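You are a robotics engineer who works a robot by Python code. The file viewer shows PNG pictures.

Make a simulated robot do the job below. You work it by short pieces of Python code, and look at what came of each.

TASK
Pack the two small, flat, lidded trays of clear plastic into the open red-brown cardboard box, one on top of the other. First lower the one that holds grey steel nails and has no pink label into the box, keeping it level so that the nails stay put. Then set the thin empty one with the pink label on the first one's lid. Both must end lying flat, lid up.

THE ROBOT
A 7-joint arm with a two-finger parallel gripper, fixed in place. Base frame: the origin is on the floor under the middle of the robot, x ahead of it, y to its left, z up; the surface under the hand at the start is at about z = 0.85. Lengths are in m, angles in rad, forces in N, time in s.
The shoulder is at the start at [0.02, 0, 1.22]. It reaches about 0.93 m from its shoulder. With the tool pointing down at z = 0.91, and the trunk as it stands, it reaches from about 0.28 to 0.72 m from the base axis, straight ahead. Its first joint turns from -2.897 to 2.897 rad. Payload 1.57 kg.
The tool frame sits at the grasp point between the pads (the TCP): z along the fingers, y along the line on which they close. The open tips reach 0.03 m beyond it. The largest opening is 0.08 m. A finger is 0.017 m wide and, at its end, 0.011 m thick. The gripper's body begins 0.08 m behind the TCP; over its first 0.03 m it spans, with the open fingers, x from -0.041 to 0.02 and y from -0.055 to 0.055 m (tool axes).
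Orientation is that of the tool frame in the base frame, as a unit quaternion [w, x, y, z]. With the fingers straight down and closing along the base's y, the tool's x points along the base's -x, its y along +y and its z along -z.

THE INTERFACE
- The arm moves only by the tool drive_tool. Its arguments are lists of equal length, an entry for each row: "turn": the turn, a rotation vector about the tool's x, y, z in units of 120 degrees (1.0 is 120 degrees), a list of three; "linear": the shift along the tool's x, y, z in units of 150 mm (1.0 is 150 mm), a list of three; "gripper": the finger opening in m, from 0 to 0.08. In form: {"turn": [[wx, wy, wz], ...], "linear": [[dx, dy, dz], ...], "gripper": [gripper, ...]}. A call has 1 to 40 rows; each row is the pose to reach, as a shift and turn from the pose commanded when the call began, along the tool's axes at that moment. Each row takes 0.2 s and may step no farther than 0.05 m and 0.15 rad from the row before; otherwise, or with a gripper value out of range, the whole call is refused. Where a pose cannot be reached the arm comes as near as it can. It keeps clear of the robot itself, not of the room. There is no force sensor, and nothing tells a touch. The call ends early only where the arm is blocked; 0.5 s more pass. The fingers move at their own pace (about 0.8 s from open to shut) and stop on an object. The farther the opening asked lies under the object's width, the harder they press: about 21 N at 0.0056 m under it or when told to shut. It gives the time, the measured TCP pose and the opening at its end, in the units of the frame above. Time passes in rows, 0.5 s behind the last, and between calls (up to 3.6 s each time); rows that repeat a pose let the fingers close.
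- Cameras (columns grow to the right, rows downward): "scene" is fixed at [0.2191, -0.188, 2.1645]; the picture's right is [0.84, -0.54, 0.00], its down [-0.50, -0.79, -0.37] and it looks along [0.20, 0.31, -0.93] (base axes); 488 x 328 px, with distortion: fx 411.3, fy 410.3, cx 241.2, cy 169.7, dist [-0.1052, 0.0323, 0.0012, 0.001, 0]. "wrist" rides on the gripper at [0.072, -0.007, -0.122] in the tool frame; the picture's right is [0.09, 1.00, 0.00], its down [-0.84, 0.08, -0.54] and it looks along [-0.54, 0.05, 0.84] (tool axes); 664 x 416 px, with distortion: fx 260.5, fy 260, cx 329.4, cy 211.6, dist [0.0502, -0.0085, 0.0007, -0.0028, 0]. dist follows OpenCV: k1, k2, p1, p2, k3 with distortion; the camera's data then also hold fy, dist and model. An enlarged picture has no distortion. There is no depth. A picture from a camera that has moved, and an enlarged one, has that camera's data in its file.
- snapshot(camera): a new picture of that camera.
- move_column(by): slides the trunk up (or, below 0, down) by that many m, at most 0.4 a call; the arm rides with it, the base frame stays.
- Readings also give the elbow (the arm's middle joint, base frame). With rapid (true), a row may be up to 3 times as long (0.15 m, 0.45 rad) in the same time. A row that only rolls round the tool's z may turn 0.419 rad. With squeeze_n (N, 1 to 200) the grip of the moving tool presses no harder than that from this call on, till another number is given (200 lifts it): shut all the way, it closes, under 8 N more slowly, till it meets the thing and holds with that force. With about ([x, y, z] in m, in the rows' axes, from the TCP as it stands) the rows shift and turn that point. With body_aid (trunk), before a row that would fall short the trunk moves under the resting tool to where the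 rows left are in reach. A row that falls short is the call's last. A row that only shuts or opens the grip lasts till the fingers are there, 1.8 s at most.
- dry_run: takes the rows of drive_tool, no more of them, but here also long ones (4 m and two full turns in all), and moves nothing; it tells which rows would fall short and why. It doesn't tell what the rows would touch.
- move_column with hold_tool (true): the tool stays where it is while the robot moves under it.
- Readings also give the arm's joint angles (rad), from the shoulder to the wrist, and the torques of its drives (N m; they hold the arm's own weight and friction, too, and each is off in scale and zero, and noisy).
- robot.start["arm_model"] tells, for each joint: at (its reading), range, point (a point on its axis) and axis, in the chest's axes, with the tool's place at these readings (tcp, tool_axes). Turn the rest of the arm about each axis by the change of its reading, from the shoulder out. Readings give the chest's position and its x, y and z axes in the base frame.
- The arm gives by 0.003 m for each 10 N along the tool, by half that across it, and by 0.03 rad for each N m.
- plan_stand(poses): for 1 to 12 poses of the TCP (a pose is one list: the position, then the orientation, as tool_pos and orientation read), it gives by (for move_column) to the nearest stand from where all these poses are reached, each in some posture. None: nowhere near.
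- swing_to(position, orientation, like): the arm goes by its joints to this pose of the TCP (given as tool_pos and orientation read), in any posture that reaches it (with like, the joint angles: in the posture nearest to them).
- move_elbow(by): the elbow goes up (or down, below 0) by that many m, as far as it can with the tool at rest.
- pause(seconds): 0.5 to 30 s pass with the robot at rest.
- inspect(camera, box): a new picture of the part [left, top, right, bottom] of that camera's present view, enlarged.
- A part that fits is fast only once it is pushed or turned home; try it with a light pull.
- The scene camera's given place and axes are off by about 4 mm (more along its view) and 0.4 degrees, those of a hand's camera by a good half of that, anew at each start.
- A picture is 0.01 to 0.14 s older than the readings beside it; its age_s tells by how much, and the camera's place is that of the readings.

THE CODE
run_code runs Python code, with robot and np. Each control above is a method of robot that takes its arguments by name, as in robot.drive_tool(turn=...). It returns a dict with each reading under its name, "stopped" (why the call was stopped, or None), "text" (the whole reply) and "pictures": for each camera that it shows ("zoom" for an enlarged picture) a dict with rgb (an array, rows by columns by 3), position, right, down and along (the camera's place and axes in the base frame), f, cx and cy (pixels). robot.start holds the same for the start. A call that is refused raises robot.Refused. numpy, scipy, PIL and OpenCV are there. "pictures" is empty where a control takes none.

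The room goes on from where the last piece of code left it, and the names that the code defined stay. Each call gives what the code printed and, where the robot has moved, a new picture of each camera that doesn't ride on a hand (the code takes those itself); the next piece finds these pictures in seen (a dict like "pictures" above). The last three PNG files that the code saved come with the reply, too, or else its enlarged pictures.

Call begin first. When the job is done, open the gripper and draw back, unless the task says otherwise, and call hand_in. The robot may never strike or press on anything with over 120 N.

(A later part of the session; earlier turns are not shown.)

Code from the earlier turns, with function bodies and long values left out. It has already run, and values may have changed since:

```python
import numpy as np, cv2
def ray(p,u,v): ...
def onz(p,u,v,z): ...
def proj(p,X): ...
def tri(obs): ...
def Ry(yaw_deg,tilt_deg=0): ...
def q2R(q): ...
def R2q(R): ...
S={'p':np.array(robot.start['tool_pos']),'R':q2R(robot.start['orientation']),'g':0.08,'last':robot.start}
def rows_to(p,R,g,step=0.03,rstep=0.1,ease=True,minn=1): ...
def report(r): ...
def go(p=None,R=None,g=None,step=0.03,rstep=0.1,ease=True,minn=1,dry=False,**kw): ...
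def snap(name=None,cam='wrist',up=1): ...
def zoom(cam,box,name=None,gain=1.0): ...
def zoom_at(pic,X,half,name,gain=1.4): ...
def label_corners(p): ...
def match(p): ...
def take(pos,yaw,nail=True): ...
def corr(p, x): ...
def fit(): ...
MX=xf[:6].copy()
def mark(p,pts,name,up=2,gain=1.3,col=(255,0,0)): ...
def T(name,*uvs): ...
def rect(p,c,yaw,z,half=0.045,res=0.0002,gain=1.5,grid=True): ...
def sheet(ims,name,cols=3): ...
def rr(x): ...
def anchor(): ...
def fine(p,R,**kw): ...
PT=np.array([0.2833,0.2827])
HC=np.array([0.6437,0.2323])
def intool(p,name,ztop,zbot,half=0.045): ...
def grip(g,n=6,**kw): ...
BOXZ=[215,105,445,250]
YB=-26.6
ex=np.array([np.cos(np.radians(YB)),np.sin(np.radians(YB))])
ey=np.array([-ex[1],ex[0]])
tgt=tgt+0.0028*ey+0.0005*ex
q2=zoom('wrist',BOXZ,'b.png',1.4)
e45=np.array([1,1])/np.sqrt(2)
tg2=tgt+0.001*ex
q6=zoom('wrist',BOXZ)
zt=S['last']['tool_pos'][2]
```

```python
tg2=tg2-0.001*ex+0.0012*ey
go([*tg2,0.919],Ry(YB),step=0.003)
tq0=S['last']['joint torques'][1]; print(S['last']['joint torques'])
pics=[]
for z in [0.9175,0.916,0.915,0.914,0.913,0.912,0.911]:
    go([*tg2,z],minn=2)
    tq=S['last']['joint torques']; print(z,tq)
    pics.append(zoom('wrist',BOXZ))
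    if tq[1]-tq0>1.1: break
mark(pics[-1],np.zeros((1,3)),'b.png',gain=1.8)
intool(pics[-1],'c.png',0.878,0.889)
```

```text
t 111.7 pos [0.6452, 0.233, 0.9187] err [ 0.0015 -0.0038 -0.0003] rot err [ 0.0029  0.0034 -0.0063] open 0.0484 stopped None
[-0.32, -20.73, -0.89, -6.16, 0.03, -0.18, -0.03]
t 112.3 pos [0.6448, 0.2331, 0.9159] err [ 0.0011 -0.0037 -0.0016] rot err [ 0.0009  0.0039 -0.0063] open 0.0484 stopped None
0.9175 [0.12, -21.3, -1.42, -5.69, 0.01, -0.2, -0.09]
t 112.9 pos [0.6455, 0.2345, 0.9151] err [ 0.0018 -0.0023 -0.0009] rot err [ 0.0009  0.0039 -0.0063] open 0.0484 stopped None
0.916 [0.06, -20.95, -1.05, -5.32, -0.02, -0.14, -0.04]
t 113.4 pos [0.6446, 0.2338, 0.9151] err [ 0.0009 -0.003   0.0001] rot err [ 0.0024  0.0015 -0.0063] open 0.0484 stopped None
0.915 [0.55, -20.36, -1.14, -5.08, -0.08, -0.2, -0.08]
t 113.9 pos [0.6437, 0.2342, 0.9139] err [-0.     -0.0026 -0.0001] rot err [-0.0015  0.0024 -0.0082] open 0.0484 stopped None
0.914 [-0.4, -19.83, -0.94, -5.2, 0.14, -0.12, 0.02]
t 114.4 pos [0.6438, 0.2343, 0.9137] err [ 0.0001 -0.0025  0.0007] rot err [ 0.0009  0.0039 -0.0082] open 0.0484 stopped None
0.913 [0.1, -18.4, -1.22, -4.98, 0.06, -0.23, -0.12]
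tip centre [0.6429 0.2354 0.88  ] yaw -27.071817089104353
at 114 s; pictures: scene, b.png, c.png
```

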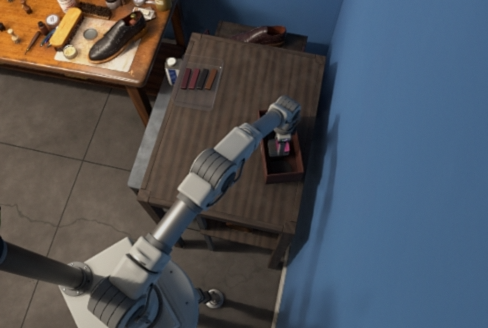

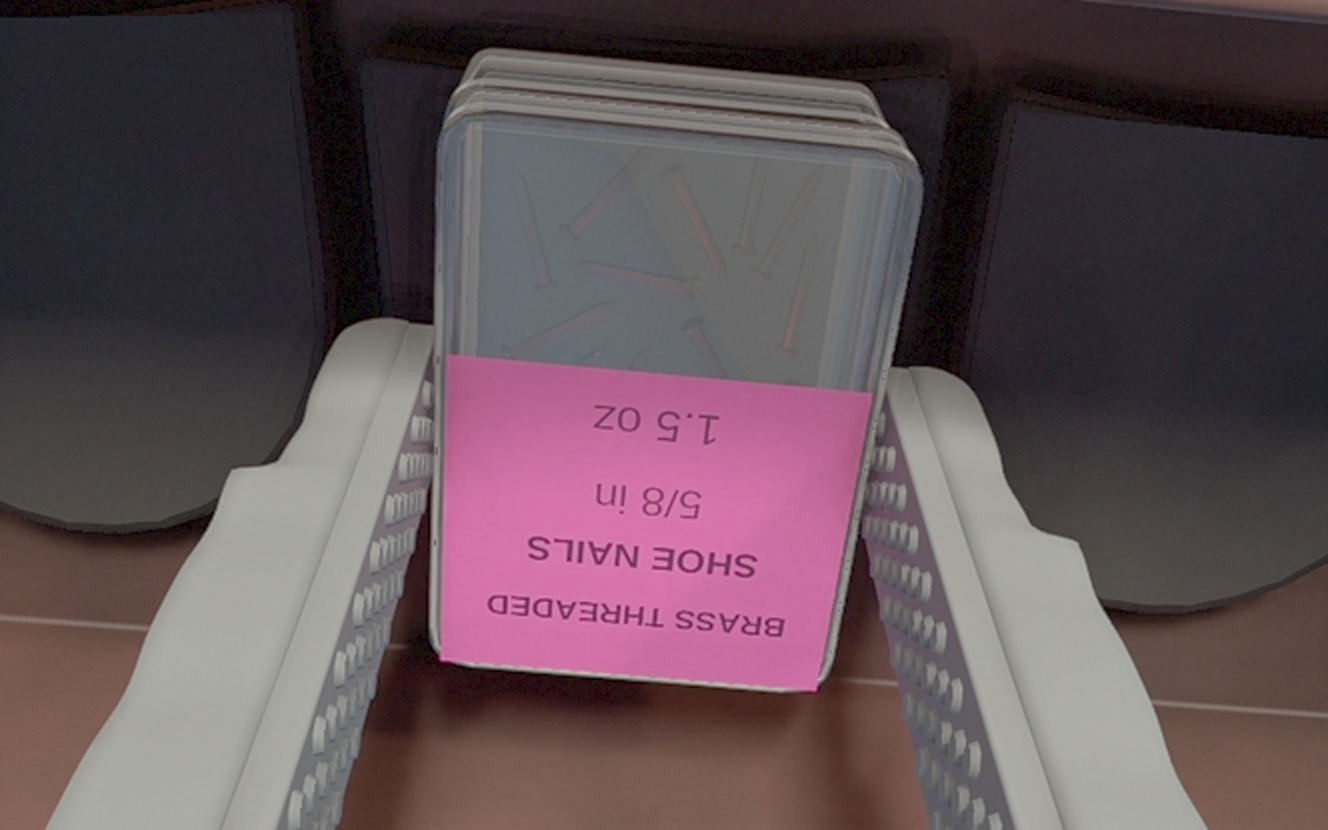

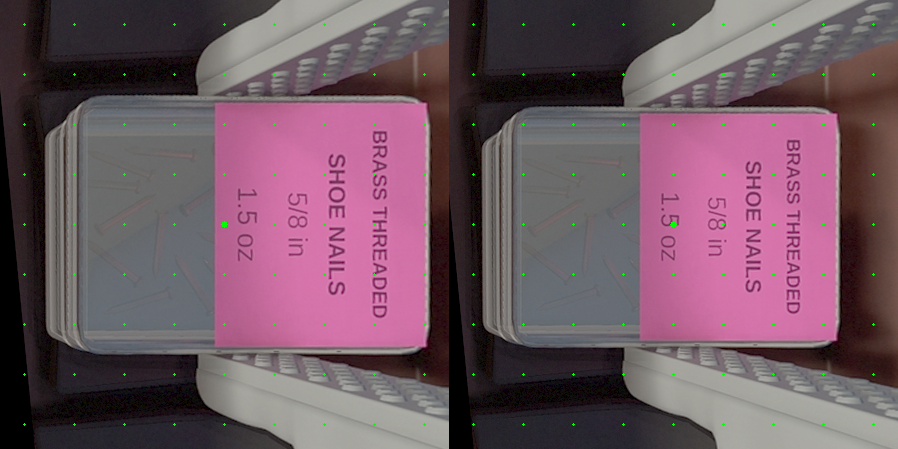

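```python
go([*tg2,0.9145],minn=2); print(S['last']['joint torques'])
grip(0.054,n=3)
grip(0.07,n=3)
go([*tg2,0.96],step=0.008)
w=snap()
f1=zoom_at(w,[*HC,0.88],65,None);mark(f1,np.zeros((1,3)),'a.png',gain=2.0)
go([*tg2,1.02],g=0.08,step=0.015)
go([0.665,0.28,1.0],Ry(63.4))
w=snap()
f2=zoom_at(w,[*HC,0.875],50,None);mark(f2,np.zeros((1,3)),'c.png',gain=2.0)
go([0.625,0.195,1.0])
w=snap()
f3=zoom_at(w,[*HC,0.875],45,None);mark(f3,np.zeros((1,3)),'b.png',gain=2.0)
```

```text
t 114.9 pos [0.6438, 0.2344, 0.9138] err [ 0.0001 -0.0024 -0.0007] rot err [ 0.0009  0.0039 -0.0082] open 0.0484 stopped None
[0.16, -18.98, -0.89, -4.77, 0.02, -0.03, -0.01]
t 115.9 pos [0.6434, 0.2338, 0.914] err [-0.0003 -0.003  -0.0005] rot err [ 0.0009  0.0039 -0.0082] open 0.0545 stopped None
t 116.9 pos [0.6435, 0.2338, 0.914] err [-0.0002 -0.003  -0.0005] rot err [ 0.0009  0.0039 -0.0082] open 0.0705 stopped None
t 119.1 pos [0.6432, 0.2347, 0.9589] err [-0.0005 -0.0021 -0.0011] rot err [ 0.0009  0.0039 -0.0082] open 0.0705 stopped None
t 120.9 pos [0.6445, 0.2349, 1.0186] err [ 0.0008 -0.0019 -0.0014] rot err [-0.001   0.0044 -0.0082] open 0.0799 stopped None
t 126.4 pos [0.6659, 0.2775, 0.999] err [ 0.0009 -0.0025 -0.001 ] rot err [-0.0038  0.0024 -0.0055] open 0.0799 stopped None
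t 127.7 pos [0.6233, 0.192, 0.9993] err [-0.0017 -0.003  -0.0007] rot err [-0.0038  0.0024 -0.0082] open 0.0799 stopped None
at 128 s; pictures: scene, a.png, c.png, b.png
```

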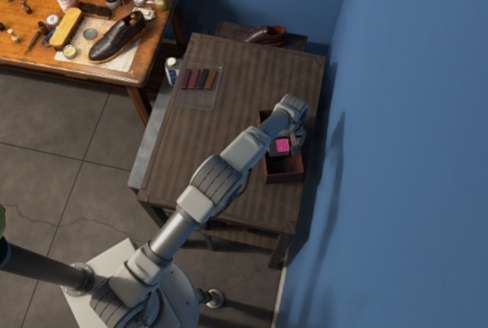

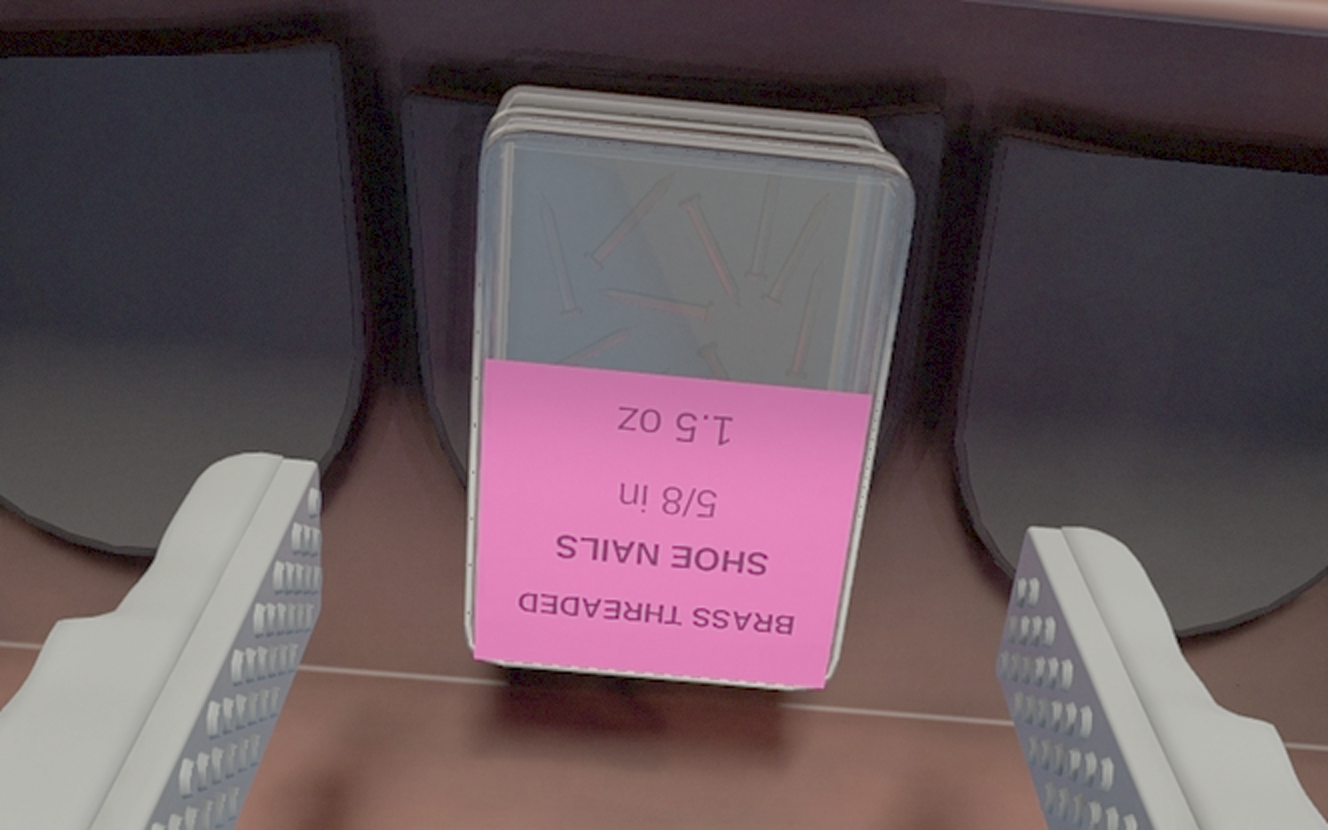

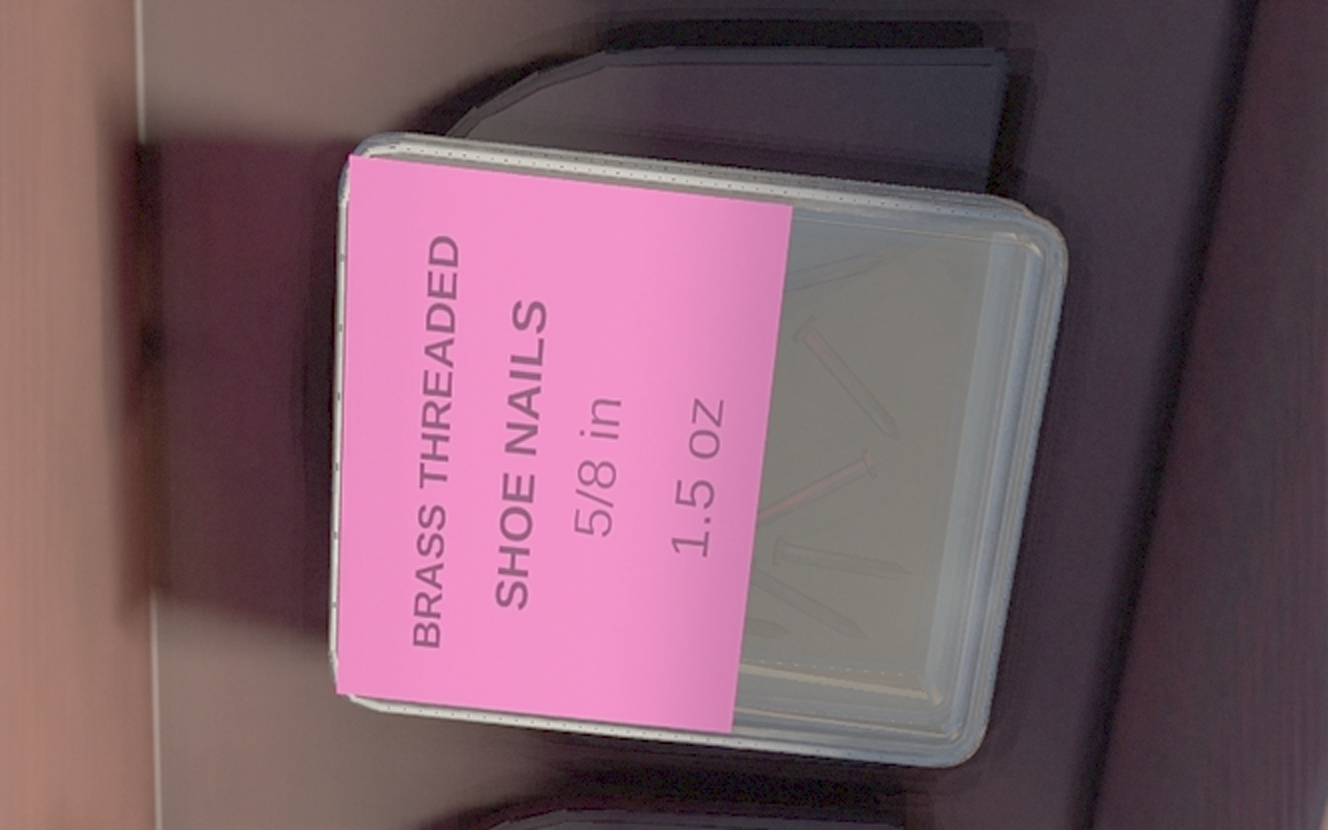

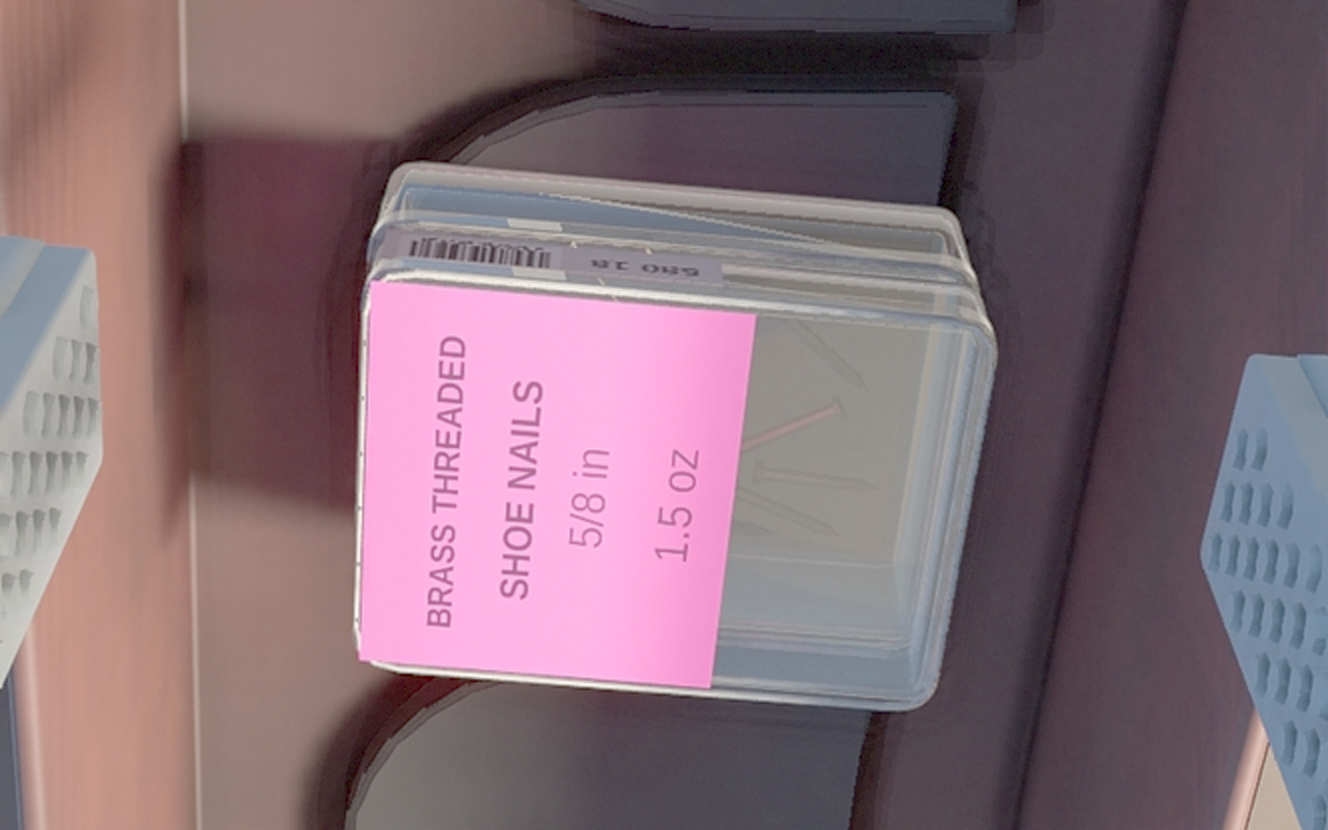

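```python
F=[corr(p,MX) for p in (f1,f2,f3)]
for c in [[(485,358),(793,206),(756,315)],[(871,394),(732,733),(710,689)],[(825,689),(337,693),(359,660)],[(474,658),(349,155),(371,280)]]:
    X,r=tri([(F[i],(u+.5)/2-.5,(v+.5)/2-.5) for i,(u,v) in enumerate(c)]); print(X,np.round(np.array(r)*1000,1))
zoom('scene',[0,160,150,290],'a.png',1.3)
go([0.625,0.195,1.10])
snap('b.png',cam='scene',up=2)
```

```text
[0.6267 0.218  0.8895] [0.8 1.1 1. ]
[0.6474 0.2584 0.8895] [0.9 1.2 1. ]
[0.6827 0.2404 0.8895] [0.7 1.1 0.9]
[0.6619 0.2    0.8896] [0.8 1.  0.9]
t 129.4 pos [0.627, 0.1931, 1.0983] err [ 0.002  -0.0019 -0.0017] rot err [-0.0038  0.0024 -0.0082] open 0.0799 stopped None
at 129 s; pictures: scene, a.png, b.png
```

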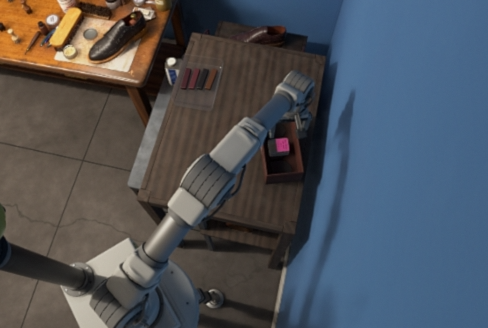

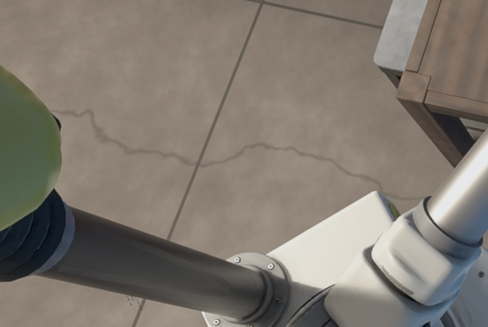

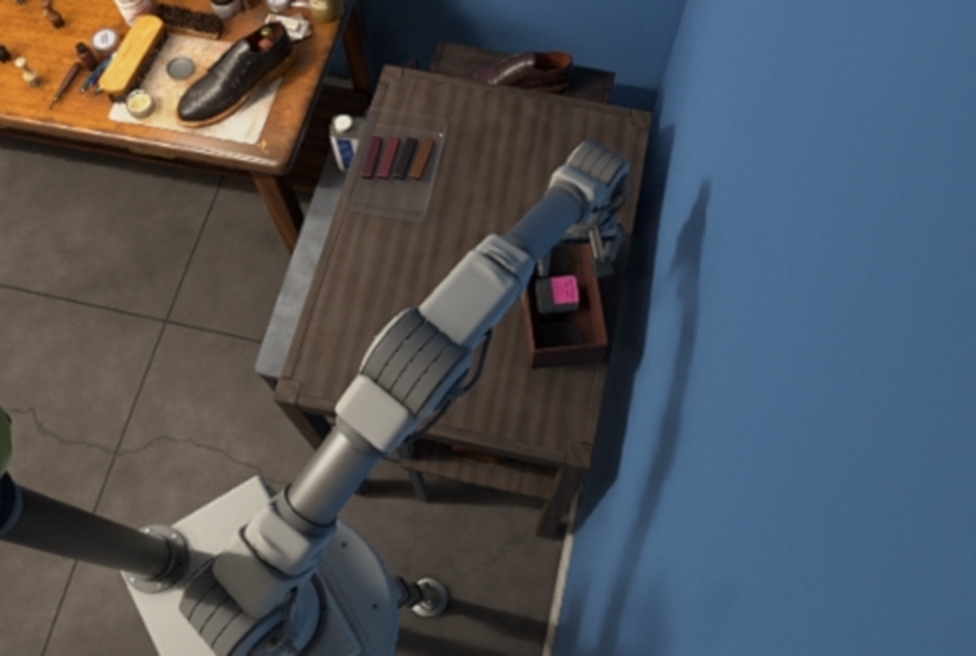

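```python
go([0.40,0.33,1.2],Ry(0))
robot.pause(seconds=2)
zf=zoom('scene',[220,95,340,195],'a.png',1.5)
print(S['last']['text'])
```

```text
t 133.2 pos [0.4033, 0.3277, 1.1998] err [ 0.0033 -0.0023 -0.0002] rot err [0.    0.004 0.   ] open 0.0799 stopped None
clock: 133.2
tool_pos: [0.4033, 0.3277, 1.1998]
orientation: [-0.002, 0.0, 1.0, 0.0]
opening: 0.0799
joint angles: [-0.689, 0.419, 0.024, 1.545, -0.009, 1.18, 0.716]
joint torques: [-0.24, -13.08, -0.89, -5.68, -0.03, -0.09, 0.0]
elbow: [0.1576, 0.1132, 1.5218]
joints allow a turn about the tool's z of: [2.443, -4.538]
trunk travel left (down, up): [-0.391, 0.089]
chest position: [-0.0004, 0.0009, 1.2074]
chest axes: [[1.0, 0.0, 0.0], [0.0, 1.0, 0.0], [0.0, 0.0, 1.0]]
at 135 s; pictures: scene, a.png
```

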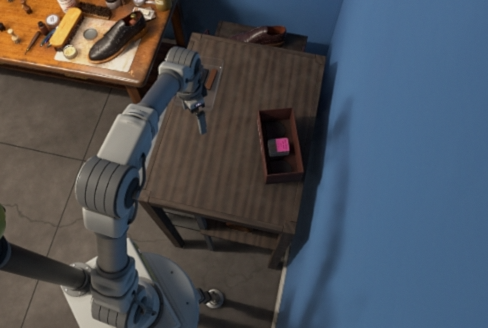

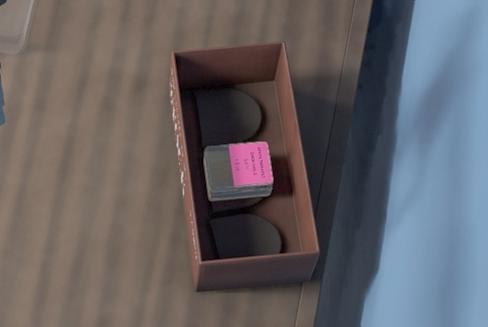

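Request:
hand_in()

```text
Handed in.
```

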